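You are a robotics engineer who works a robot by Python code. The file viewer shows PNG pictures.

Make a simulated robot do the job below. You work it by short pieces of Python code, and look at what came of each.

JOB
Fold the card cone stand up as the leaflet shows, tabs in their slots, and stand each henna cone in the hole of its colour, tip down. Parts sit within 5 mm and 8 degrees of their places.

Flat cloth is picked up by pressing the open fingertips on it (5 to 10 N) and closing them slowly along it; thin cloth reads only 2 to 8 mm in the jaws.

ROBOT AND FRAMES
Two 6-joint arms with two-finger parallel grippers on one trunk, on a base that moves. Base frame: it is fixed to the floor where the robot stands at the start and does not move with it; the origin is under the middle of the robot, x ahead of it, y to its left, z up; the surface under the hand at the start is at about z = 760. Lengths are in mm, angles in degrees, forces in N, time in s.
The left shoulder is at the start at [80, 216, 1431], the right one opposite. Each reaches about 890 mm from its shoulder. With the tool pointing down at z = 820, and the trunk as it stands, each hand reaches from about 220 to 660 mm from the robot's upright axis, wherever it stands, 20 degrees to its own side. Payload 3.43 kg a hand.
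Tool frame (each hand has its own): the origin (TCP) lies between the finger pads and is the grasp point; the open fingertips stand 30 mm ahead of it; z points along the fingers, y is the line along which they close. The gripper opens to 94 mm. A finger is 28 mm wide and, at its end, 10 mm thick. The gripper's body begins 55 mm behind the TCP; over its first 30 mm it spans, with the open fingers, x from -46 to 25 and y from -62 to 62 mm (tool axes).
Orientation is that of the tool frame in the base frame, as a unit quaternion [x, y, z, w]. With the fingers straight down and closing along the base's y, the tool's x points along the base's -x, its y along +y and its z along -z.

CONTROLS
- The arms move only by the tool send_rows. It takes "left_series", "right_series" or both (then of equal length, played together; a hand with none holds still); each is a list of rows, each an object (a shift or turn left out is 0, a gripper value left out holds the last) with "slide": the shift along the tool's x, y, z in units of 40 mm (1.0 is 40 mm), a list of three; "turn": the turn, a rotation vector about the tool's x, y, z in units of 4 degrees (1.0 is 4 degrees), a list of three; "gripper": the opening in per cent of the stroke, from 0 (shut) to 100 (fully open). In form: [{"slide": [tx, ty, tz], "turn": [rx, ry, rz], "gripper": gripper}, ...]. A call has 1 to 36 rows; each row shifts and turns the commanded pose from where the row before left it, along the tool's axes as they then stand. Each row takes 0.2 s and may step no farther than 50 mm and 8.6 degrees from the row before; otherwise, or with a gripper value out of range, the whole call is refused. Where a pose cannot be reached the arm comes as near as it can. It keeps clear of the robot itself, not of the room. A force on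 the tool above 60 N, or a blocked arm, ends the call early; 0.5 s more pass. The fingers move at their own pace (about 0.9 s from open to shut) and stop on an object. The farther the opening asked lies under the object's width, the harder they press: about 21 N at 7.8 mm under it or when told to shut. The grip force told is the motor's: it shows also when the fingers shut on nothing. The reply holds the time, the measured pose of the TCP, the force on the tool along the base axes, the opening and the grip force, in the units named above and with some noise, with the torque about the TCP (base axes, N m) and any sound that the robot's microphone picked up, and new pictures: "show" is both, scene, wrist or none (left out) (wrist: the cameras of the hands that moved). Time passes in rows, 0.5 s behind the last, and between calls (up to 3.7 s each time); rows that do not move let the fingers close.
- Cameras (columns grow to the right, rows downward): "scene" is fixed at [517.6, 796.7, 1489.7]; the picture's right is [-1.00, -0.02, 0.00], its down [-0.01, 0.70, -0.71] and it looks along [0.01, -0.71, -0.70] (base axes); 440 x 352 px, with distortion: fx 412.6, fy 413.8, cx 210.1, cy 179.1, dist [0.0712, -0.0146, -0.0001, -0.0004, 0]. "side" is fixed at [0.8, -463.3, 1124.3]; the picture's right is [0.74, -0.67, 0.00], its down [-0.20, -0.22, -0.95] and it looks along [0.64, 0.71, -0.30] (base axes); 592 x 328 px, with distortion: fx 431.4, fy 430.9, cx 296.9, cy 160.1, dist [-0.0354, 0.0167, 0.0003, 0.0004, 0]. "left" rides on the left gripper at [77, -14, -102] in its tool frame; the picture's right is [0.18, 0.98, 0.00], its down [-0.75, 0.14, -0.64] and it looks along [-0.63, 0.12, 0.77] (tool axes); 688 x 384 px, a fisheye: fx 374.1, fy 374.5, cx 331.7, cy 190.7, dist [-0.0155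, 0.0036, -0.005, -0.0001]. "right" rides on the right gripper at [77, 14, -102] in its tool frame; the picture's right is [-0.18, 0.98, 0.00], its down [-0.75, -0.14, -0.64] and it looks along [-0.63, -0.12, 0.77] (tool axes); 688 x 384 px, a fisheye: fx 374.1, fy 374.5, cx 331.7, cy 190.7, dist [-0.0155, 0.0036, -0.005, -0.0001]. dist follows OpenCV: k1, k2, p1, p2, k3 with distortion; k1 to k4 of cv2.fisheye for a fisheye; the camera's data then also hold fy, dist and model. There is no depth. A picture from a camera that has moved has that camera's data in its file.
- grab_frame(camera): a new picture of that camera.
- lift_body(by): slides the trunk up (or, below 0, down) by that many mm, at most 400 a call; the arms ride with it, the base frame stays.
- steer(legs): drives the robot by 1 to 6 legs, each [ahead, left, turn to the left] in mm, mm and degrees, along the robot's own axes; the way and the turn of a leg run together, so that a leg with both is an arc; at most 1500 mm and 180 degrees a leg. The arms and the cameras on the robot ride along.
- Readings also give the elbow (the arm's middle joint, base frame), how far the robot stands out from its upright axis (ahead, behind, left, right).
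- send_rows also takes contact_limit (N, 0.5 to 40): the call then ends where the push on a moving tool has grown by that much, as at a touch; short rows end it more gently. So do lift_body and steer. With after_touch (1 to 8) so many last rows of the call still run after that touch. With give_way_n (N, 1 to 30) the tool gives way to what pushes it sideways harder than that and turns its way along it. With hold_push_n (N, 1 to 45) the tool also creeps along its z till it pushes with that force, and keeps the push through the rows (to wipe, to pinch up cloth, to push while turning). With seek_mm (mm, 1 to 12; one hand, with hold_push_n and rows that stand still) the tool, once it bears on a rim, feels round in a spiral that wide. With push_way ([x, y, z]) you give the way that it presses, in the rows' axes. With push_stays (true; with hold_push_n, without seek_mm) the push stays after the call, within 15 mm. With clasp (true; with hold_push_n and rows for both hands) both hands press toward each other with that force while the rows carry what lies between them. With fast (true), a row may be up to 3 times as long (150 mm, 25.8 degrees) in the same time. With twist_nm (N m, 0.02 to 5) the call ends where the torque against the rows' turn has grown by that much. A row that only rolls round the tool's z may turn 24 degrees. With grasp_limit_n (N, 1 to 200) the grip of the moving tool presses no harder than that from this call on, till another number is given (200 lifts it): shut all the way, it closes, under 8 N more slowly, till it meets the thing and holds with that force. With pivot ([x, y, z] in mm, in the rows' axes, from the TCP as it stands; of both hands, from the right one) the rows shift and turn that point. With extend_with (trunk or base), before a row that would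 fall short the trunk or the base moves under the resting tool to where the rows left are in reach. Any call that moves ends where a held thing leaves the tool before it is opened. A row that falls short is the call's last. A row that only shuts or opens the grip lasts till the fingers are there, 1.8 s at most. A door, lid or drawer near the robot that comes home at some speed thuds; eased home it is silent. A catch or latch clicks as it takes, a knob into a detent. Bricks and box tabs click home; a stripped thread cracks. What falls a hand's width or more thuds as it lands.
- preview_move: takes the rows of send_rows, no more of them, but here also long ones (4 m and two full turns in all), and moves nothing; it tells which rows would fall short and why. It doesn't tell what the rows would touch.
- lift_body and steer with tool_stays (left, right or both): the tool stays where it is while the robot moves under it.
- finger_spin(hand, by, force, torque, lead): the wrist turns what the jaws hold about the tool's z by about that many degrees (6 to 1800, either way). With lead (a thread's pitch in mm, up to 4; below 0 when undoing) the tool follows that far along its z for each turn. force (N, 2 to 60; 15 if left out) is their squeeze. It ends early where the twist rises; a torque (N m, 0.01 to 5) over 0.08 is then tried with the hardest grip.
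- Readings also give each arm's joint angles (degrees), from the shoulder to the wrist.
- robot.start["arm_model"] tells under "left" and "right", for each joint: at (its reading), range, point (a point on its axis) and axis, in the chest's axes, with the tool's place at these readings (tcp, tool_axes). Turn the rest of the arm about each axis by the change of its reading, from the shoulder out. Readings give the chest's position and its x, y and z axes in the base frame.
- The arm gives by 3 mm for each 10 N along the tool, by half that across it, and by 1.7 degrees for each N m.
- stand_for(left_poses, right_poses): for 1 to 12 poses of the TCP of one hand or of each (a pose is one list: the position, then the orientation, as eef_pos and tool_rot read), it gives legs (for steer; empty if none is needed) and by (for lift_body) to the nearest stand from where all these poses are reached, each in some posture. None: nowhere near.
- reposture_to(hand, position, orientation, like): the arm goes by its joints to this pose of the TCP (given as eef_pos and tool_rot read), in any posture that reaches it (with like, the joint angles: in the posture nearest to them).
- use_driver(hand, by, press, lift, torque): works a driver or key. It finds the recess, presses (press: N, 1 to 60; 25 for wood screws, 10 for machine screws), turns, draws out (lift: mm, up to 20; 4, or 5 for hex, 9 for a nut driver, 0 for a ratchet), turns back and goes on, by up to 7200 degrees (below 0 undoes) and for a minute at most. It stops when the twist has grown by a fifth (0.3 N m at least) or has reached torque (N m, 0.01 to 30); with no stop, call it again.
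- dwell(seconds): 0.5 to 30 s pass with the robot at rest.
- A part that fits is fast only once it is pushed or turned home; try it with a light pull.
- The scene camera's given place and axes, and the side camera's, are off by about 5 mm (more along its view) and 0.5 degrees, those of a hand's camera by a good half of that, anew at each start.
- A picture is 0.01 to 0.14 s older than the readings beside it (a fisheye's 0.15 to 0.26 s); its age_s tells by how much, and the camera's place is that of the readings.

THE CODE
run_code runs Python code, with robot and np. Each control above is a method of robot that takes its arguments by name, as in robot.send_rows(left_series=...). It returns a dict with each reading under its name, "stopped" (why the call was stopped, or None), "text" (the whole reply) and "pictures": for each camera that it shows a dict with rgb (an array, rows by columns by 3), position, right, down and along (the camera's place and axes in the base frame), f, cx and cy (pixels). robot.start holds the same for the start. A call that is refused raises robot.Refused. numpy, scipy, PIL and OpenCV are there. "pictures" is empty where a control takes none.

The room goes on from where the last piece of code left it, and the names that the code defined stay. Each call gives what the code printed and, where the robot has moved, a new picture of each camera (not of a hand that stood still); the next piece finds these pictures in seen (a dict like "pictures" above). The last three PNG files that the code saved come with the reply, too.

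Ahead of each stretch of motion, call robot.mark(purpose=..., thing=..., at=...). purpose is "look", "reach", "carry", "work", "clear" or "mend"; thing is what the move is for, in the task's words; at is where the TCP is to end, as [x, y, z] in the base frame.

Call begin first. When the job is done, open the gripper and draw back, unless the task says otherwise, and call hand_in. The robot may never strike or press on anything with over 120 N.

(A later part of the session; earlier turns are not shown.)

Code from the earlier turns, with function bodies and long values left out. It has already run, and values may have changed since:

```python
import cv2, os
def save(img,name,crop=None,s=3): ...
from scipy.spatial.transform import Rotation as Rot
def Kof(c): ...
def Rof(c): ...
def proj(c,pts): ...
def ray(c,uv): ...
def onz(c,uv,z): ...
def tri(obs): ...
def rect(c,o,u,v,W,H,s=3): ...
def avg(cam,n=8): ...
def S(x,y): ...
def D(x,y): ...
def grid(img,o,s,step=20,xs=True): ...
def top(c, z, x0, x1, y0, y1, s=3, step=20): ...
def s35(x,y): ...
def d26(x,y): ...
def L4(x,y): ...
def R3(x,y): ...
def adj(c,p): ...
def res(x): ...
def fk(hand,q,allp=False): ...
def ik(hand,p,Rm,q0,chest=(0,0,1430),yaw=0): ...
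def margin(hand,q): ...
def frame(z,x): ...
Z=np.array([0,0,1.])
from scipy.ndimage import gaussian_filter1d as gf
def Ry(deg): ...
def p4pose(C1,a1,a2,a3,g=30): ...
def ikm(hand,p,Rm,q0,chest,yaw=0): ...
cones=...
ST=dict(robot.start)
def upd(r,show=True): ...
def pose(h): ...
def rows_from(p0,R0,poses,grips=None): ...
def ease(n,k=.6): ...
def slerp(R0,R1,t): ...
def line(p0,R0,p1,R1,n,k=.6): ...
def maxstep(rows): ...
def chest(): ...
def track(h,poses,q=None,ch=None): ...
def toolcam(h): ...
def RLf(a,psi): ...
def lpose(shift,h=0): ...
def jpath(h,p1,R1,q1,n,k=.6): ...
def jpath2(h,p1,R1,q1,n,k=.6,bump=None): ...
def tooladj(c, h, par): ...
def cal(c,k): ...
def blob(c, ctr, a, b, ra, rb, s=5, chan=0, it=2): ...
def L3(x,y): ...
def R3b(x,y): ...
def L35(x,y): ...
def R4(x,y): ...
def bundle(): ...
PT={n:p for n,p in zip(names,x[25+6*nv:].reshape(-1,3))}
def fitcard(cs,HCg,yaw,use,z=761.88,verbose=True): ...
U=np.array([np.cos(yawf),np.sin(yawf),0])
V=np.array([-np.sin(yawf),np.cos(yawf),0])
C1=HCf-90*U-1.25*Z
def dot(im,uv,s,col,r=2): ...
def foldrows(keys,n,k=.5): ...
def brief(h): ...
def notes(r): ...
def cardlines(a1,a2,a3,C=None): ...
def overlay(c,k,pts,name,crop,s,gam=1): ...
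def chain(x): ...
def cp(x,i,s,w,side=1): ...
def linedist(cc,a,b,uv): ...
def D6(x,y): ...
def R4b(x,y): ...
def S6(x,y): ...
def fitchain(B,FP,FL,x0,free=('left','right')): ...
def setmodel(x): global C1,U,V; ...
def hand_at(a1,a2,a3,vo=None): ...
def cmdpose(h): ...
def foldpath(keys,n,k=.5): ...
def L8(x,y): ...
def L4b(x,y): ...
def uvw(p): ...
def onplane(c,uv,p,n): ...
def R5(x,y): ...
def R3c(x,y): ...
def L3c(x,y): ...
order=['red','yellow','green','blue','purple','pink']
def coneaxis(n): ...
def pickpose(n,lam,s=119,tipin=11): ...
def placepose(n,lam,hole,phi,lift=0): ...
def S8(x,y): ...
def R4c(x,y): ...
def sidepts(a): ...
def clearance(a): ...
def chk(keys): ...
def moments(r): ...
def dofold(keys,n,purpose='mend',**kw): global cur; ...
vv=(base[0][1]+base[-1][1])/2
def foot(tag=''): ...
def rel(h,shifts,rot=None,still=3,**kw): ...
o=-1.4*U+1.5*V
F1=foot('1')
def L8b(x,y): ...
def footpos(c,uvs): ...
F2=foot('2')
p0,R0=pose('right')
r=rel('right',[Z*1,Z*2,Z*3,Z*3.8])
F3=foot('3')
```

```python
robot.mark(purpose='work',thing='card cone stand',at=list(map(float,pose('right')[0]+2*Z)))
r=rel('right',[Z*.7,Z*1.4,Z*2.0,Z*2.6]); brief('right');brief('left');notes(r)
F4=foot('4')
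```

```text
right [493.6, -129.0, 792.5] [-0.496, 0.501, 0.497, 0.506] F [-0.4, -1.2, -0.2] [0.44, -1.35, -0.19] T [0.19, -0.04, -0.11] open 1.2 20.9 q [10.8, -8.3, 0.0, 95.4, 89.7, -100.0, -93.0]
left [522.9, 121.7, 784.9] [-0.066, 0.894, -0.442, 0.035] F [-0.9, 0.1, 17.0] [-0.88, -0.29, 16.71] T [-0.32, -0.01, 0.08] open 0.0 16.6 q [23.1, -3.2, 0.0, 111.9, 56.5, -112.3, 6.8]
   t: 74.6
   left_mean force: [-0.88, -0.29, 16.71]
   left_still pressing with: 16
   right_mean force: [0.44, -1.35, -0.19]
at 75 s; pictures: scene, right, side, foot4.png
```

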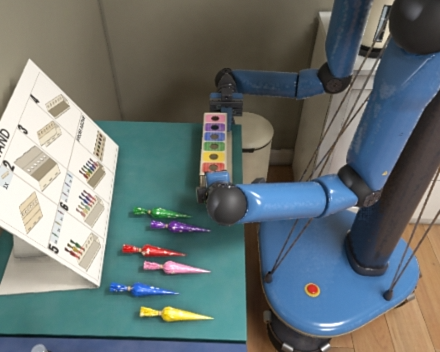

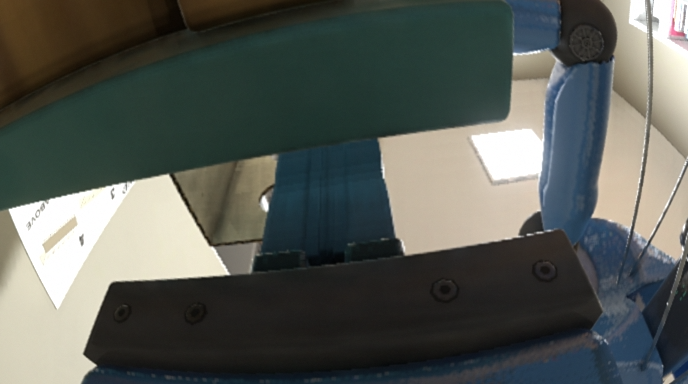

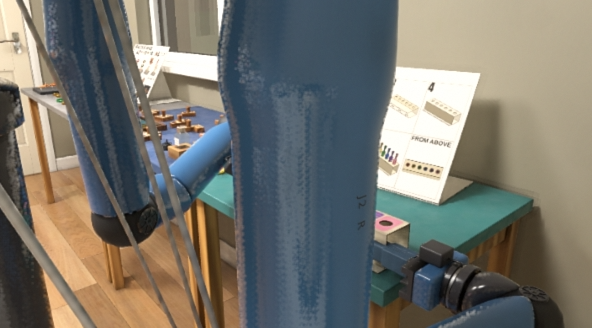

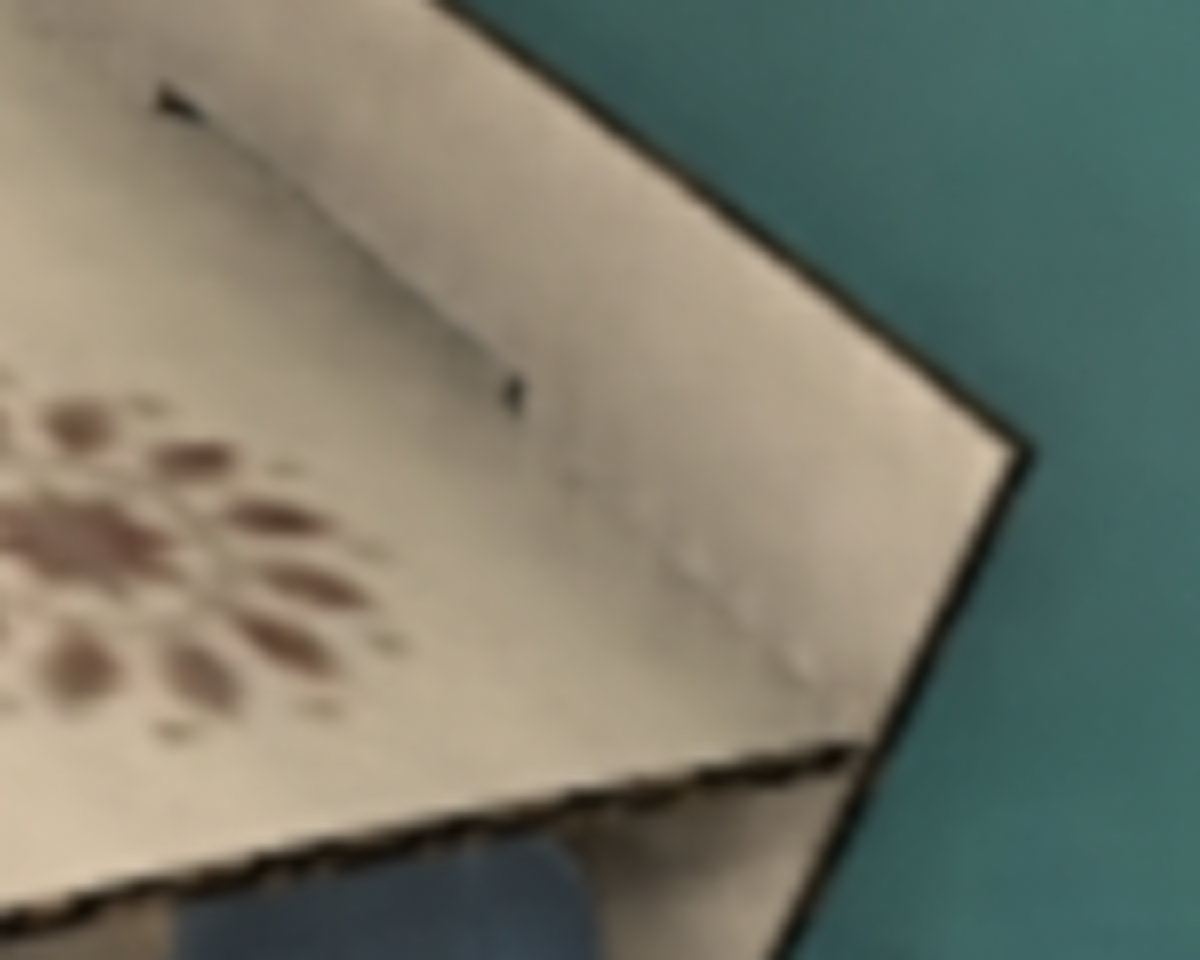

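```python
def shiftimg(a,b,box):
    # shift of patch b against patch a, px
    x0,y0,x1,y1=box; A=cv2.cvtColor(a['rgb'],cv2.COLOR_RGB2GRAY).astype(np.float32); Bm=cv2.cvtColor(b['rgb'],cv2.COLOR_RGB2GRAY).astype(np.float32)
    W=np.array([[1,0,x0],[0,1,y0]],np.float32)
    _,W=cv2.findTransformECC(A[y0:y1,x0:x1],Bm,W,cv2.MOTION_TRANSLATION,(3,100,1e-5),None,1); return W[:,2]-[x0,y0]
def rep(F): print('flower',shiftimg(F2,F,(275,62,335,100)),'foot',shiftimg(F2,F,(365,100,392,118)),'corner',shiftimg(F2,F,(405,52,430,85)),'top',shiftimg(F2,F,(215,130,250,160)))
for F in(F1,F3,F4): rep(F)
robot.mark(purpose='clear',thing='card cone stand',at=ST['right_eef_pos'])
r=upd(robot.send_rows(right_series=[{'gripper':9}]*3),False); brief('right');notes(r)
F5=foot('5');rep(F5)
r=upd(robot.dwell(seconds=4),False); brief('right');notes(r)
F6=foot('6');rep(F6)
```

```text
flower [-2.27  1.31] foot [0.29 0.35] corner [ 0.52 -0.1 ] top [-2.31  1.86]
flower [ 0.04 -0.25] foot [-0.2  -0.24] corner [-0.19 -0.3 ] top [ 0.04 -0.17]
flower [-1.4   0.42] foot [-0.62 -0.17] corner [-0.27 -0.44] top [-1.42  0.78]
right [491.9, -127.7, 790.2] [-0.5, 0.501, 0.498, 0.501] F [-0.3, 1.0, 0.3] [0.16, -0.73, 0.33] T [0.0, 0.01, 0.04] open 8.8 0.0 q [10.7, -8.1, 0.0, 95.5, 89.3, -100.4, -92.9]
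   t: 75.8
   left_mean force: [-0.68, -0.6, 16.84]
   left_still pressing with: 16
   right_mean force: [0.16, -0.73, 0.33]
flower [-1.56  0.35] foot [-0.78 -0.29] corner [-0.25 -0.42] top [-1.62  0.38]
right [492.0, -127.8, 790.2] [-0.5, 0.501, 0.497, 0.502] F [0.4, 0.0, 0.5] [-0.01, -0.02, 0.04] T [0.0, 0.01, 0.02] open 8.8 0.0 q [10.7, -8.1, 0.0, 95.5, 89.3, -100.4, -92.9]
   t: 79.8
   left_mean force: [-0.62, -0.47, 16.74]
   left_still pressing with: 16
   right_mean force: [-0.01, -0.02, 0.04]
flower [-1.73  0.32] foot [-0.9  -0.31] corner [-0.26 -0.42] top [-1.8   0.39]
at 80 s; pictures: scene, right, side, foot5.png, foot6.png
```

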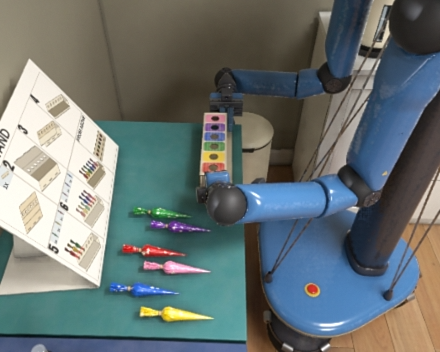

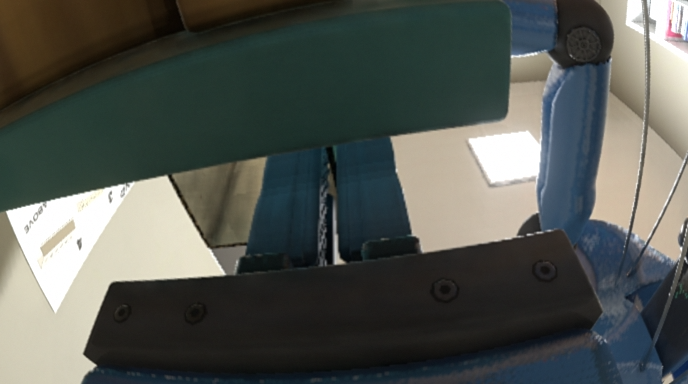

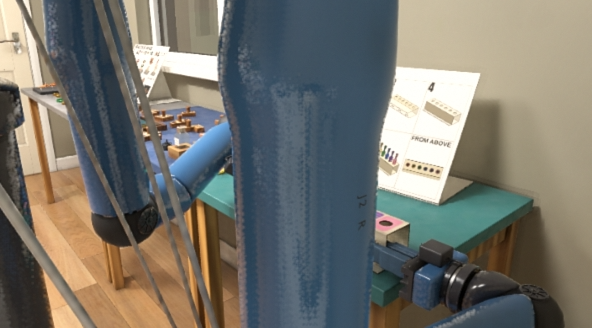

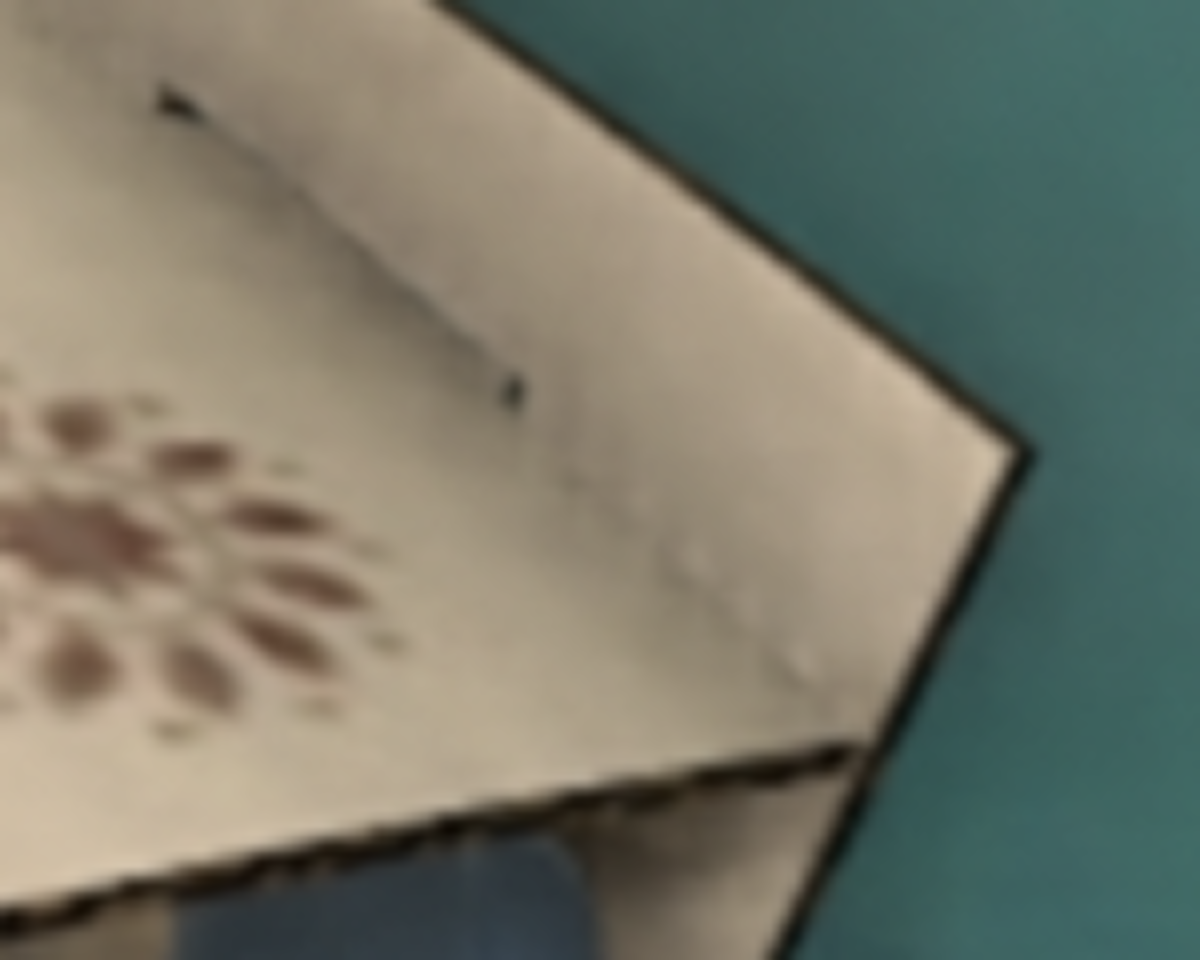

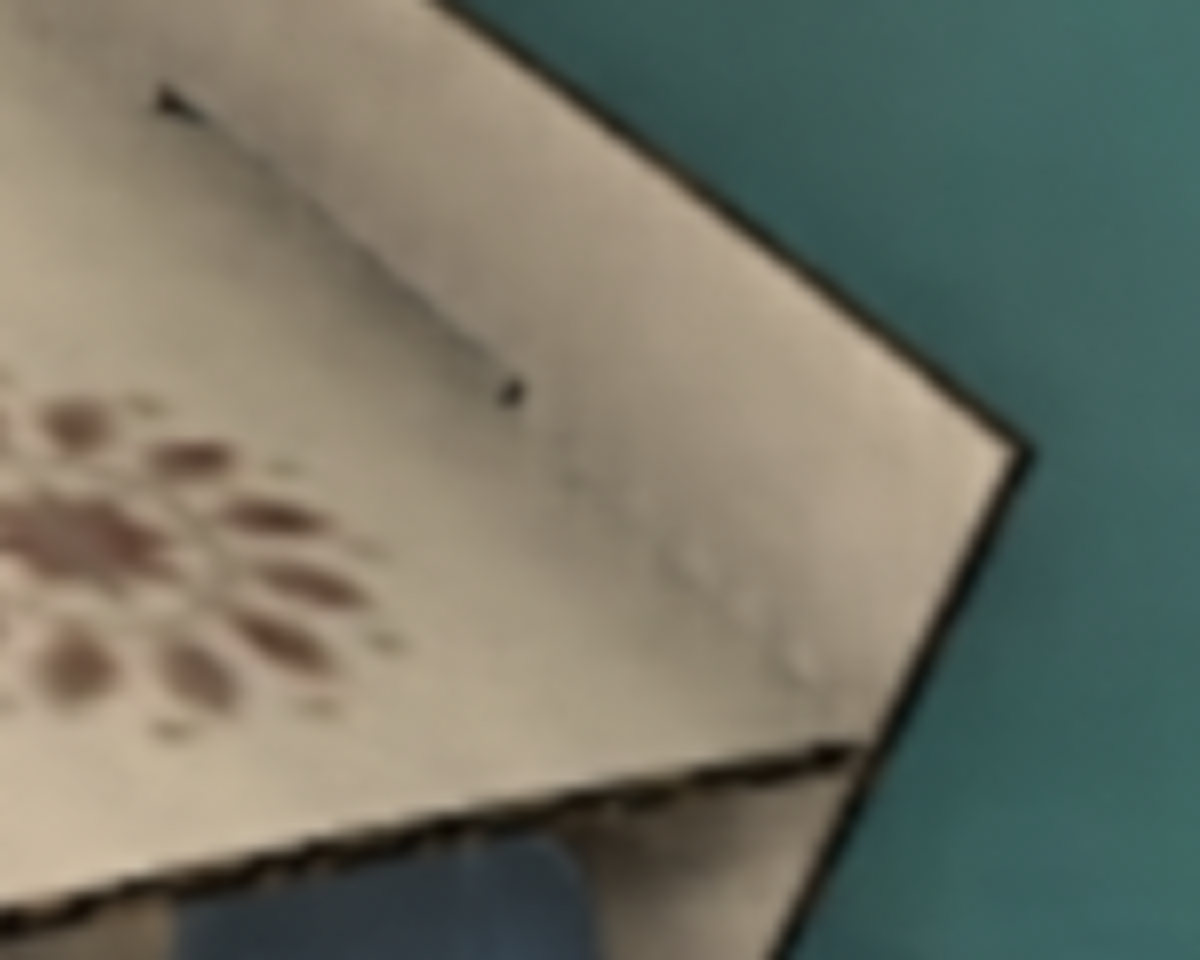

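```python
def repw(F,F0=None):
    F0=F6 if F0 is None else F0
    print('flower',shiftimg(F0,F,(275,62,335,100)),'foot',shiftimg(F0,F,(365,100,392,118)),'corner',shiftimg(F0,F,(405,52,430,85)),'top',shiftimg(F0,F,(215,130,250,160)))
robot.mark(purpose='clear',thing='card cone stand',at=list(map(float,pose('left')[0]+4*Z)))
r=rel('left',[Z*1.2,Z*2.6,Z*4.2,Z*6],still=2); brief('left');brief('right');notes(r)
F7=foot('7')
r=upd(robot.dwell(seconds=10),False); brief('right');notes(r)
F8=foot('8');repw(F8,F7)
```

```text
left [523.7, 122.8, 787.9] [-0.068, 0.895, -0.439, 0.032] F [0.0, -0.3, 5.4] [-0.05, -0.36, 5.83] T [-0.06, -0.03, -0.04] open 0.0 15.9 q [22.8, -3.1, 0.0, 112.4, 56.2, -112.7, 7.5]
right [493.0, -128.7, 791.6] [-0.5, 0.502, 0.496, 0.502] F [0.3, 1.4, 0.6] [-0.24, -0.21, -0.21] T [-0.01, -0.01, -0.01] open 8.8 0.0 q [10.7, -8.1, 0.0, 95.6, 89.3, -100.4, -92.8]
   t: 81.1
   left_mean force: [-0.05, -0.36, 5.83]
   right_mean force: [-0.24, -0.21, -0.21]
right [493.0, -128.7, 791.4] [-0.5, 0.501, 0.497, 0.501] F [-0.5, -0.6, 0.2] [0.0, 0.01, 0.0] T [0.02, -0.01, 0.04] open 8.8 0.1 q [10.7, -8.1, 0.0, 95.5, 89.3, -100.4, -92.9]
   t: 91.1
   left_mean force: [-0.07, -0.4, 5.11]
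   right_mean force: [0.0, 0.01, 0.0]
flower [-0.05  0.08] foot [-0.04 -0.04] corner [0.24 0.05] top [0.07 0.43]
at 91 s; pictures: scene, right, side, foot7.png, foot8.png
```

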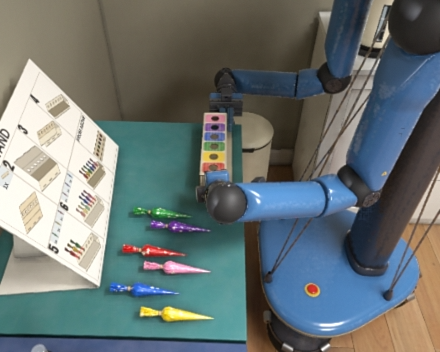

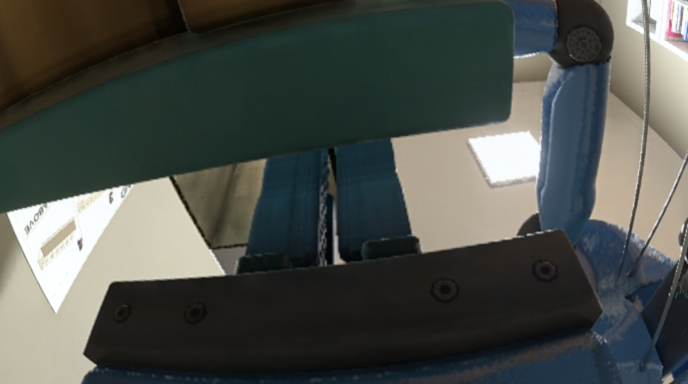

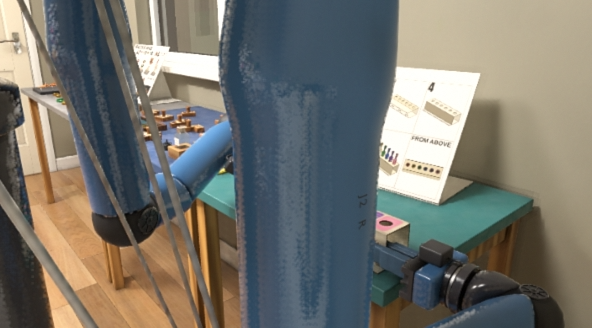

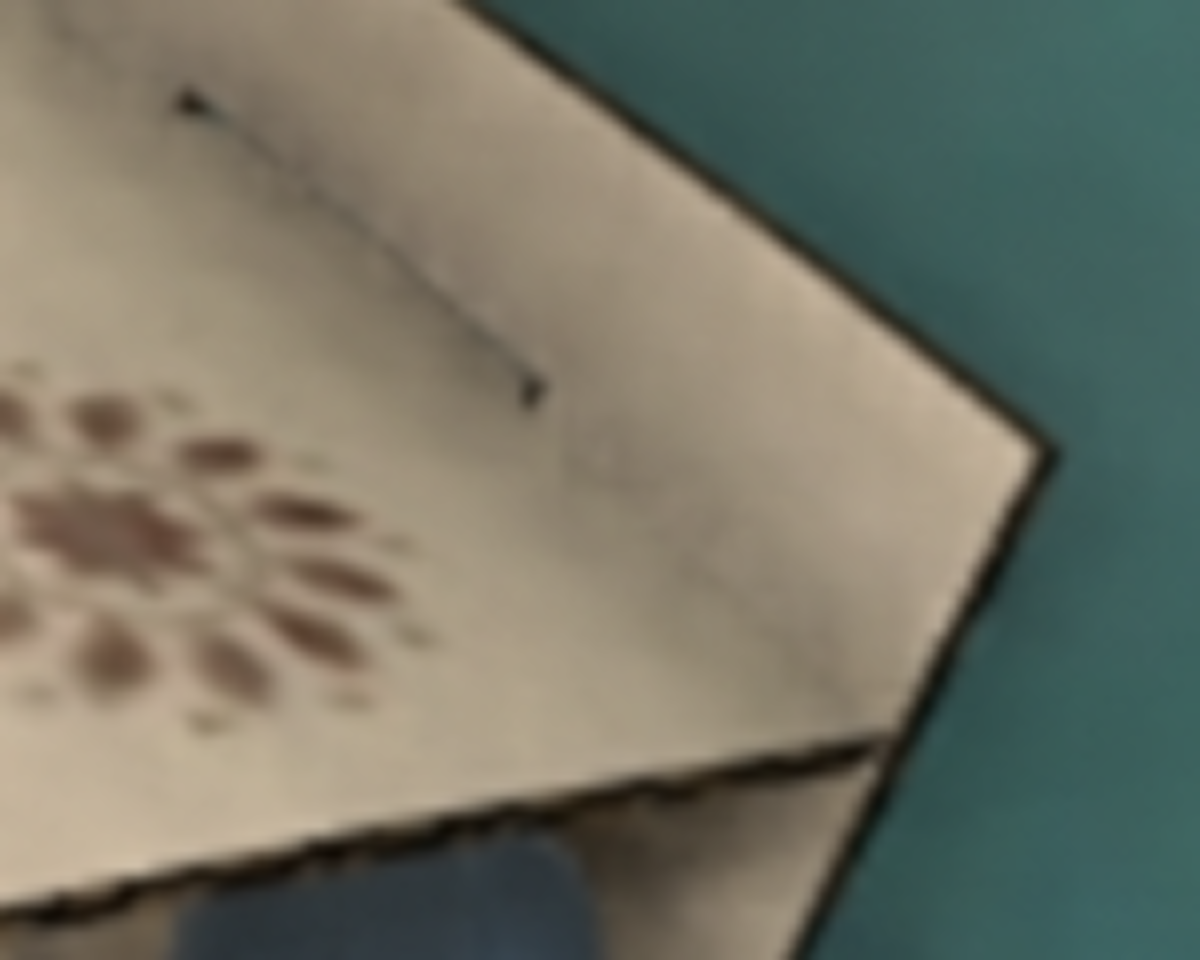

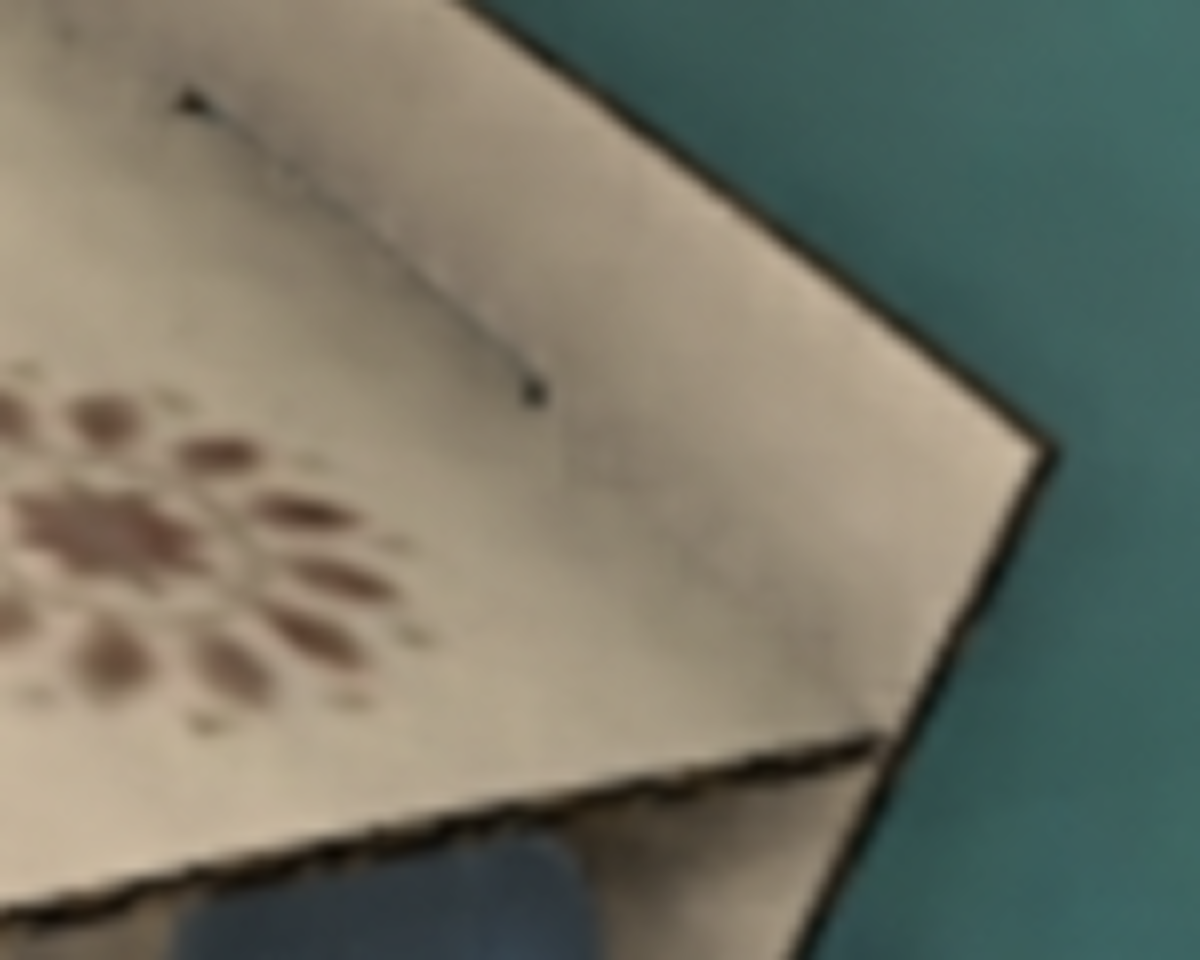

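```python
def relshift(Fa,Fb):
    w=np.mean([shiftimg(Fa,Fb,b) for b in((275,62,335,100),(255,70,300,110),(222,28,262,62))],0)
    b=np.mean([shiftimg(Fa,Fb,b) for b in((408,52,432,85),(400,45,435,80))],0)
    return w,b,w-b
F8=avg('left',12)
r=upd(robot.dwell(seconds=25),False); brief('right');notes(r)
F9=avg('left',12); save(F9,'foot9.png',(290,10,440,130),8)
print('4-5',*relshift(F4,F5));print('5-6',*relshift(F5,F6));print('6-7',*relshift(F6,F7));print('7-8',*relshift(F7,F8));print('8-9',*relshift(F8,F9)); print('2-1',*relshift(F2,F1));print('2-4',*relshift(F2,F4));print('2-9',*relshift(F2,F9))
```

```text
right [493.0, -128.7, 791.4] [-0.5, 0.501, 0.497, 0.501] F [0.2, 0.3, 0.4] [0.03, -0.02, -0.01] T [0.01, 0.0, 0.0] open 8.8 0.1 q [10.7, -8.1, 0.0, 95.5, 89.3, -100.4, -92.9]
   t: 116.1
   left_mean force: [0.0, -0.17, 5.24]
   right_mean force: [0.03, -0.02, -0.01]
4-5 [-0.1  -0.08] [-0.01  0.04] [-0.09 -0.12]
5-6 [-0.2   0.02] [-0.01 -0.01] [-0.19  0.03]
6-7 [ 3.99 -0.77] [ 3.09 -0.25] [ 0.9  -0.52]
7-8 [-0.11  0.1 ] [0.23 0.02] [-0.34  0.07]
8-9 [-0.71  0.15] [-0.01 -0.03] [-0.7   0.19]
2-1 [-2.35  1.49] [ 0.49 -0.11] [-2.84  1.6 ]
2-4 [-1.5   0.61] [-0.28 -0.45] [-1.21  1.06]
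2-9 [ 1.36 -0.02] [ 3.   -0.67] [-1.64  0.65]
at 116 s; pictures: scene, side, foot9.png
```

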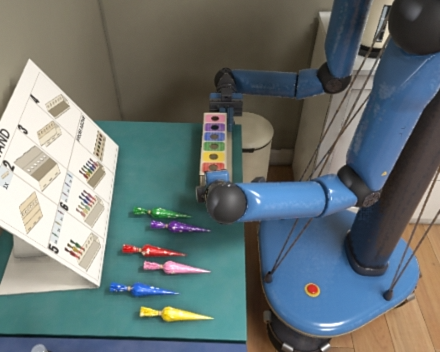

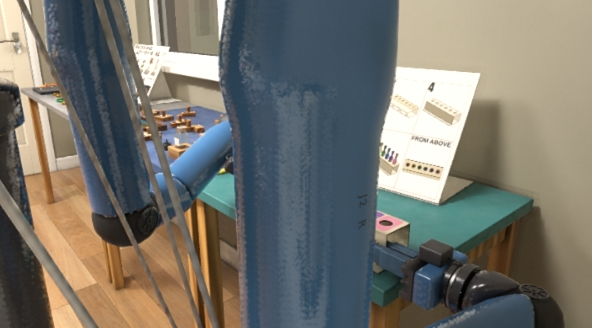

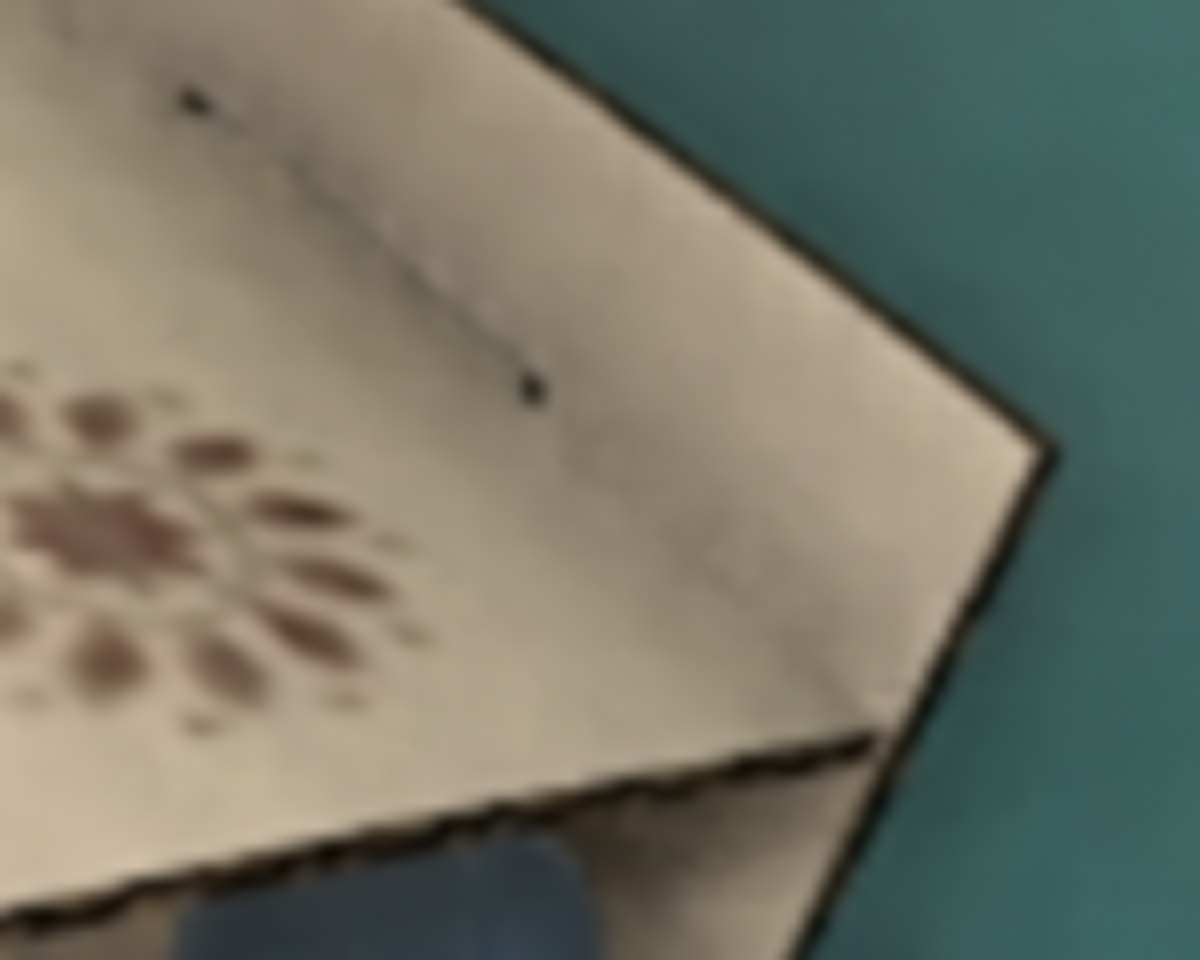

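```python
x0=np.r_[C1[:2],np.degrees(np.arctan2(U[1],U[0])),90,90,90]
def panelpt(c,uv,i):
    o,d,n,v=chain(x0); p=onplane(c,uv,o[i]-n[i]*(1 if i else -1),n[i]); return (i,(p-o[i])@d[i],(p-o[i])@v,-1 if i else 1)
save(F9,'a.png',(150,0,470,260),4)
boxes=[(3,(275,62,335,100)),(3,(225,25,265,62)),(3,(200,0,250,30)),(2,(190,120,228,190)),(2,(165,62,195,125)),(3,(228,125,262,160)),(0,(408,52,432,85))]
def motion(Fa,Fb):
    c=cal(Fa,'left'); rows_=[];rhs=[]
    for i,b in boxes:
        try: s=shiftimg(Fa,Fb,b)
        except Exception as e: continue
        m=panelpt(c,((b[0]+b[2])/2,(b[1]+b[3])/2),i); J=[]
        for j in(3,4,5):
            dx=np.zeros(6);dx[j]=.1; J.append((proj(c,cp(x0+dx,*m))[0]-proj(c,cp(x0,*m))[0])/.1)
        for e in(U,V,Z): J.append(proj(c,cp(x0,*m)+e)[0]-proj(c,cp(x0,*m))[0])
        rows_.append(np.array(J).T); rhs.append(s)
    A=np.vstack(rows_); b=np.concatenate(rhs); A2_=np.vstack([A,np.c_[np.zeros((3,3)),np.eye(3)*.15]]); sol=np.linalg.lstsq(A2_,np.r_[b,0,0,0],rcond=None)[0]
    k=np.pi/180*60; print('da',sol[:3],'cam',sol[3:],'foot up %.2f out %.2f'%(-k*(sol[0]+sol[1]),-k*(sol[1]+sol[2])),'res',np.abs(A@sol-b).max().round(2))
for nm,a,b in(('2-1',F2,F1),('2-3',F2,F3),('3-4',F3,F4),('4-5',F4,F5),('5-6',F5,F6),('6-7',F6,F7),('7-8',F7,F8),('8-9',F8,F9)):
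    print(nm,end=' ');motion(a,b)
```

```text
2-1 da [-0.6  -0.15  0.5 ] cam [-0.19  0.21  0.09] foot up 0.78 out -0.37 res 0.48
2-3 da [-0.05  0.21 -0.03] cam [-0.11 -0.06  0.13] foot up -0.17 out -0.19 res 0.22
3-4 da [-0.42  0.    0.1 ] cam [-0.01 -0.06 -0.  ] foot up 0.44 out -0.11 res 0.37
4-5 da [ 0.05 -0.12  0.11] cam [ 0.04 -0.05 -0.05] foot up 0.07 out 0.01 res 0.11
5-6 da [-0.03 -0.03  0.02] cam [ 0.   -0.01 -0.  ] foot up 0.06 out 0.01 res 0.08
6-7 da [ 0.08  0.31 -0.1 ] cam [-0.49  0.57 -0.7 ] foot up -0.40 out -0.22 res 0.28
7-8 da [-0.04 -0.03 -0.  ] cam [-0.06  0.11  0.01] foot up 0.08 out 0.03 res 0.21
8-9 da [-0.12 -0.12 -0.03] cam [ 0.   -0.02 -0.02] foot up 0.25 out 0.15 res 0.13
at 116 s; pictures: a.png
```

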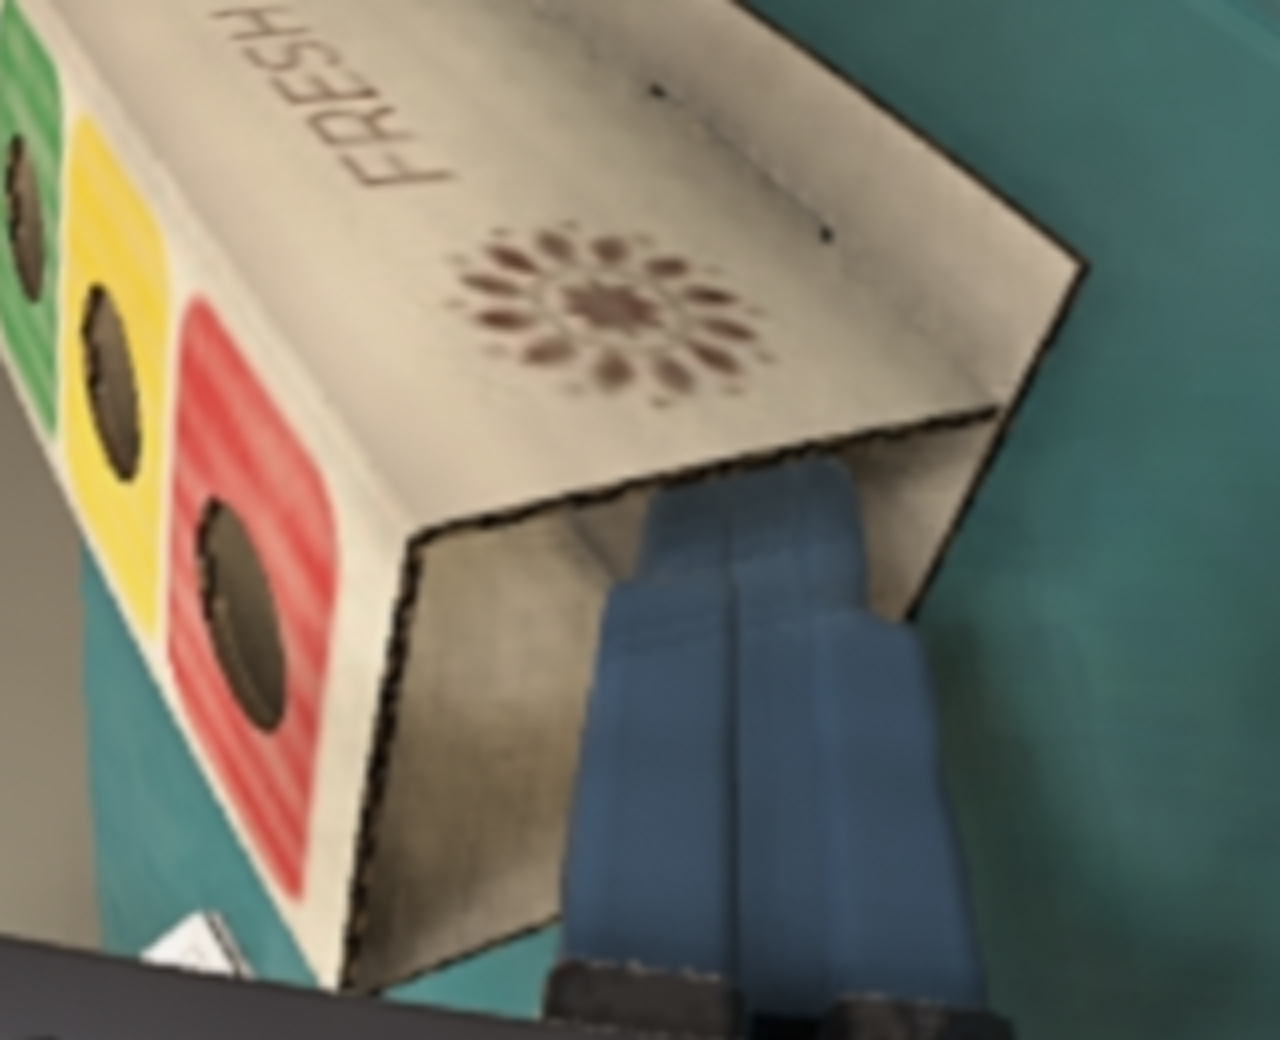

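```python
p0,R0=pose('right')
robot.mark(purpose='work',thing='card cone stand',at=list(map(float,p0-Z)))
r=upd(robot.send_rows(right_series=[{'gripper':0}]),False); brief('right')
r=upd(robot.send_rows(right_series=[{'slide':[0,0,0]}]*5,hold_push_n=9,push_way=list(map(float,R0.T@-Z))),False); brief('right');notes(r)
F10=avg('left',8); motion(F9,F10)
robot.mark(purpose='clear',thing='card cone stand',at=list(map(float,pose('left')[0]+6*Z)))
r=rel('left',[Z*2.5,Z*5.5,Z*7.5],still=0); brief('left')
r=upd(robot.lift_body(by=90,tool_stays='both'),False); brief('left');brief('right');notes(r); print(ST['chest position'])
```

```text
right [492.9, -128.7, 792.0] [-0.499, 0.503, 0.496, 0.502] F [1.4, 0.5, 0.0] [0.14, 0.23, 0.04] T [-0.08, 0.06, -0.06] open 1.7 21.0 q [10.8, -8.3, 0.0, 95.8, 89.2, -100.2, -92.6]
right [492.0, -129.1, 790.2] [-0.501, 0.5, 0.495, 0.504] F [-1.0, 0.5, 9.2] [-0.28, 0.38, 6.28] T [-0.02, -0.18, -0.07] open 1.5 21.5 q [10.8, -8.2, 0.0, 95.2, 89.3, -100.3, -93.7]
   t: 118.8
   left_mean force: [0.69, -0.31, 4.58]
   right_mean force: [-0.28, 0.38, 6.28]
da [ 0.69  0.1  -0.32] cam [0.03 0.03 0.03] foot up -0.82 out 0.23 res 0.35
left [523.5, 120.7, 794.2] [-0.067, 0.896, -0.438, 0.034] F [-0.2, -0.9, 0.7] [0.69, -0.31, 4.58] T [0.02, 0.02, -0.01] open 0.0 17.2 q [22.6, -2.9, 0.0, 113.4, 56.3, -113.1, 8.6]
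left [523.9, 120.8, 794.3] [-0.068, 0.896, -0.438, 0.035] F [-0.8, -0.1, -0.2] [0.69, -0.31, 4.58] T [0.02, -0.02, 0.0] open 0.0 16.1 q [22.6, -4.3, 0.0, 98.5, 52.0, -103.5, -5.3]
right [492.0, -129.2, 790.0] [-0.501, 0.498, 0.496, 0.506] F [-2.9, 0.5, 9.5] [-0.28, 0.38, 6.28] T [0.15, -0.17, -0.05] open 1.5 21.3 q [10.9, -3.4, 0.0, 73.2, 86.5, -99.9, -111.2]
   t: 121.6
[114.5, -61.1, 1297.5]
at 122 s; pictures: scene, right, left, side
```

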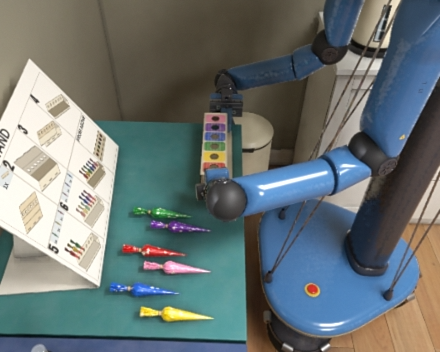

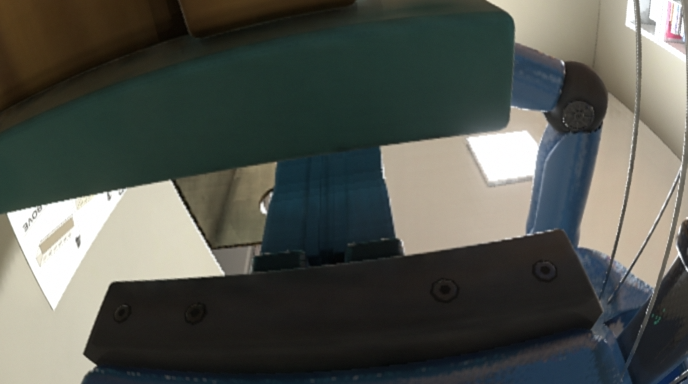

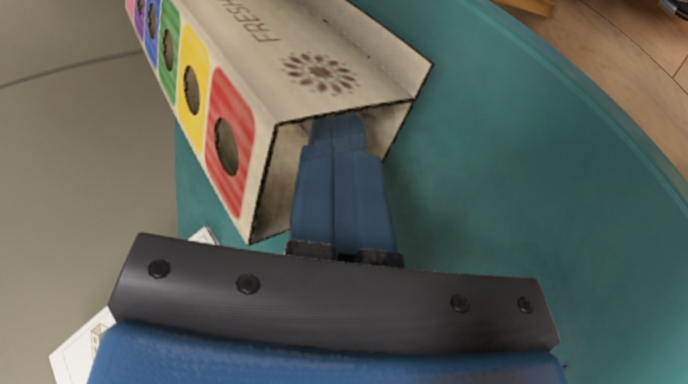

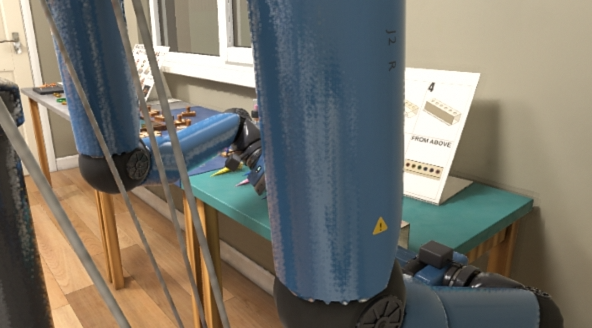

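```python
from scipy.interpolate import CubicSpline
from scipy.special import comb
def bez(ctrl,t):
    n=len(ctrl)-1; return sum(comb(n,i)*(t**i*(1-t)**(n-i))[:,None]*np.array(c,float) for i,c in enumerate(ctrl))
def sstep(t,a,b): x=np.clip((t-a)/(b-a),0,1); return .5*x+.5*(3*x*x-2*x**3)
def flow(ctrl,R0,R1,ra=0,rb=1,vmax=24,wmax=7.6,k=.55,n=None):
    td=np.linspace(0,1,300); pd=bez(ctrl,td); ang=np.degrees(Rot.from_matrix(R0.T@R1).magnitude()); rd=sstep(td,ra,rb)
    ds=np.maximum(np.linalg.norm(np.diff(pd,axis=0),axis=1)/vmax,np.diff(rd)*ang/wmax); ds=gf(ds,12,mode='nearest'); s=np.r_[0,np.cumsum(ds)]
    if n is None: n=int(np.ceil(s[-1]*(1+k/2)))
    tt=np.interp(ease(n,k)*s[-1],s,td)
    return [(p,slerp(R0,R1,a)) for p,a in zip(bez(ctrl,tt),sstep(tt,ra,rb))],tt
def go(Pp,grips,purpose,thing,dry=False,tail=[],**kw):
    rows=rows_from(*pose('left'),Pp,grips)+tail; Q,E=track('left',Pp)
    print(len(rows),'rows',np.round(maxstep([r for r in rows if 'turn' in r]),1),'min margin',np.array([margin('left',q) for q in Q]).min(0).round(),'ik',E.max().round(1))
    pv=robot.preview_move(left_series=rows)
    if 'every row is in reach' not in pv['text'] or dry: print(pv['text']); return None
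    robot.mark(purpose=purpose,thing=thing,at=list(map(float,Pp[-1][0])))
    r=upd(robot.send_rows(left_series=rows,**kw),False); brief('left'); print('   right F',ST['right_wrist_force'],ST['right_eef_pos']); notes(r); return r
p0,R0=pose('right')
r=upd(robot.send_rows(right_series=[{'slide':[0,0,0]}]*2,hold_push_n=6,push_way=list(map(float,R0.T@-Z)),push_stays=True),False); brief('right');notes(r)
LAM=4
p0,R0=pose('left'); pg,Rg=pickpose('red',LAM); p1=pg-Rg[:,2]*42
Pp,tt=flow([p0,p0-R0[:,2]*70,p0-R0[:,2]*110+[40,0,0],p1+[-40,-10,25],p1],R0,Rg,.18,.95)
for (p,Rm),t in zip(Pp,tt): print(round(t,2),uvw(p+Rm@[14,-10,30]).round(),end=' ')
print()
r=go(Pp,list(42*sstep(tt,.35,.9)),'reach','red henna cone')
```

```text
right [492.0, -129.2, 790.1] [-0.501, 0.498, 0.495, 0.505] F [-1.0, 1.1, 6.8] [-1.63, 0.57, 7.29] T [0.13, -0.17, -0.04] open 1.5 21.1 q [10.8, -3.5, 0.0, 73.4, 86.4, -99.9, -111.0]
   t: 122.2
   left_mean force: [0.27, -0.31, -0.33]
   right_mean force: [-1.63, 0.57, 7.29]
   right_still pressing with: 6
0.04 [-41. 101.  29.] 0.09 [-41. 112.  38.] 0.16 [-39. 125.  47.] 0.24 [-33. 140.  56.] 0.32 [-23. 158.  63.] 0.41 [-10. 175.  67.] 0.49 [  5. 193.  69.] 0.56 [ 22. 211.  69.] 0.63 [ 40. 227.  69.] 0.7 [ 58. 243.  67.] 0.77 [ 75. 256.  64.] 0.83 [ 91. 268.  61.] 0.9 [105. 278.  57.] 0.95 [117. 284.  52.] 1.0 [126. 287.  48.] 
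15 rows [23.6  6.6] min margin [ 79.  62.  45. 111.  -4. 156.] ik 0.0
left hand would fall short: row 6, 7, 8 (row 6: joint 5 at its end (1 is at the shoulder); short by 12.0 mm and 3.0 degrees; another posture of the arm reaches the last pose; with extend_with the robot looks for a place from which the rows are in reach)
at 122 s; pictures: scene, right, side
```

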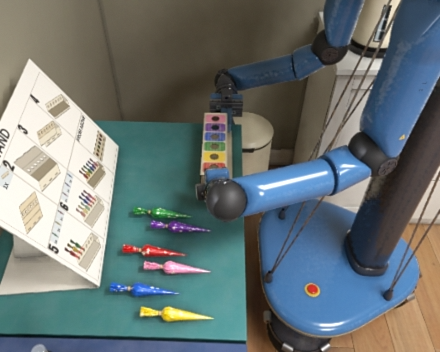

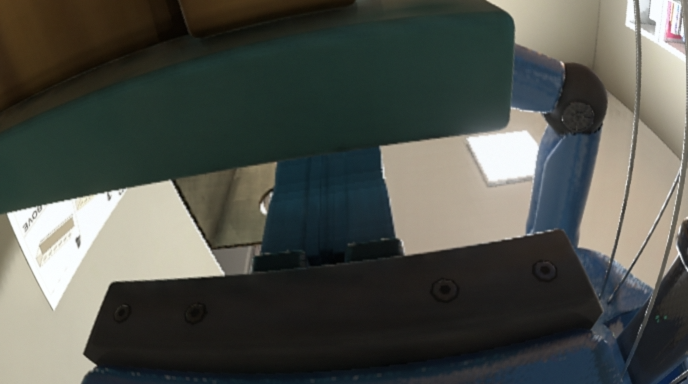

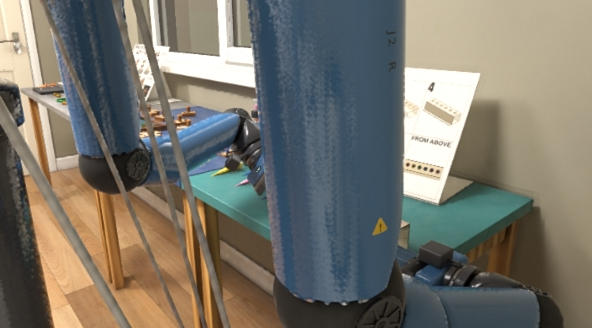

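```python
def lean(Pp,tt,deg,a=.1,b=1):
    w=np.sin(np.pi*np.clip((tt-a)/(b-a),0,1)); return [(p,Rot.from_euler('y',-deg*x,degrees=True).as_matrix()@Rm) for (p,Rm),x in zip(Pp,w)]
Pp,tt=flow([p0,p0-R0[:,2]*60,p0+[45,85,45],p1+[-40,-10,15],p1],R0,Rg,.18,.95,n=16)
Pp=lean(Pp,tt,8,.1,.9)
for (p,Rm),t in zip(Pp,tt): print(round(t,2),uvw(p+Rm@[-14,-10,30]).round(),round((p+Rm@[0,10,30])[2]),end=' ')
print()
r=go(Pp,list(42*sstep(tt,.4,.9)),'reach','red henna cone')
```

```text
0.04 [-13. 104.  29.] 774 0.09 [-12. 114.  35.] 780 0.16 [ -8. 126.  43.] 788 0.23 [ -1. 140.  50.] 794 0.31 [  9. 155.  54.] 799 0.38 [ 22. 170.  57.] 803 0.45 [ 36. 186.  58.] 806 0.52 [ 51. 202.  59.] 808 0.59 [ 66. 217.  59.] 810 0.65 [ 82. 232.  58.] 811 0.72 [ 97. 246.  57.] 812 0.78 [111. 258.  55.] 813 0.84 [124. 269.  53.] 812 0.9 [135. 278.  51.] 812 0.95 [146. 284.  48.] 810 1.0 [154. 287.  46.] 807 
16 rows [21.2  5.9] min margin [ 79.  62.  45. 111.   3. 156.] ik 0.0
left [700.8, 293.9, 837.9] [0.009, 0.999, 0.0, -0.036] F [-0.5, 0.1, -0.2] [0.27, -0.31, -0.33] T [0.0, 0.01, 0.0] open 38.8 0.0 q [14.9, 31.1, 0.0, 72.1, -1.1, -107.1, -16.2]
   right F [-1.9, 0.5, 7.3] [492.1, -129.2, 790.1]
   t: 125.7
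   right_still pressing with: 6
at 126 s; pictures: scene, left, side
```

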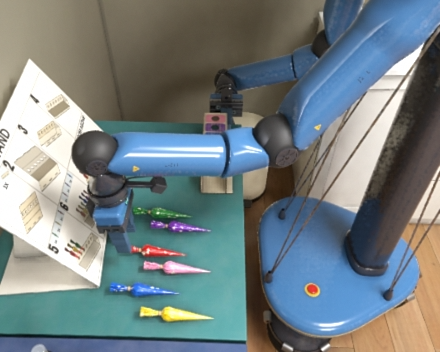

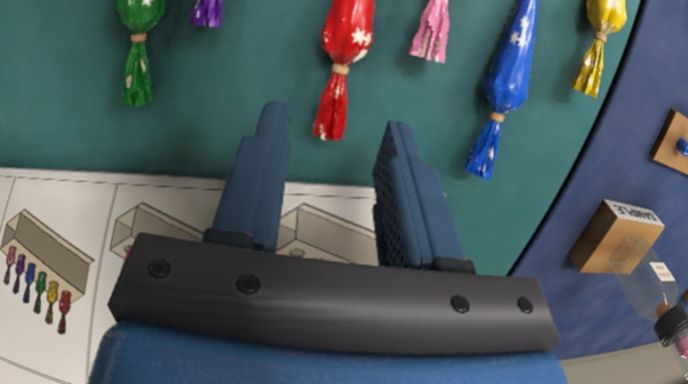

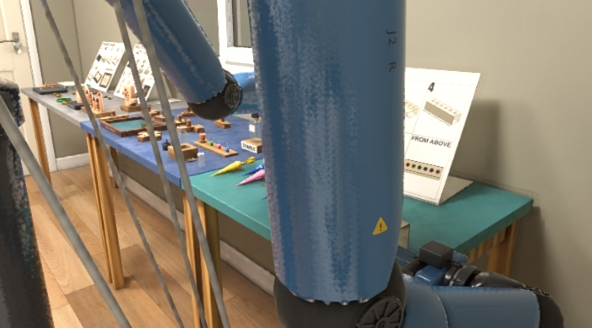

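```python
def conepts(t,a):
    pts=[t+s*a for s in(0,50,101,138)]
    return np.array(pts)
c=avg('left',4); cl=cal(c,'left')
pts=np.vstack([conepts(*coneaxis(n)) for n in order])
overlay(c,'left',pts,'a.png',(100,0,640,200),3)
for n,uv in(('red',(341,70)),('green',(139,38)),('blue',(497,117)),('yellow',(601,36))):
    print(n,onz(cl,[uv],774.5)[0],PT[cones[n][1]])
print(p1,pg)
```

```text
red [677.04 293.94 774.5 ] [676.94 291.79 774.15]
green [670.65 190.71 774.5 ] [670.41 188.13 774.03]
blue [684.94 382.14 774.5 ] [684.31 380.56 774.58]
yellow [619.89 431.41 774.5 ] [619.7  429.45 774.58]
[698.8  291.41 837.43] [695.87 291.46 795.53]
at 126 s; pictures: a.png
```

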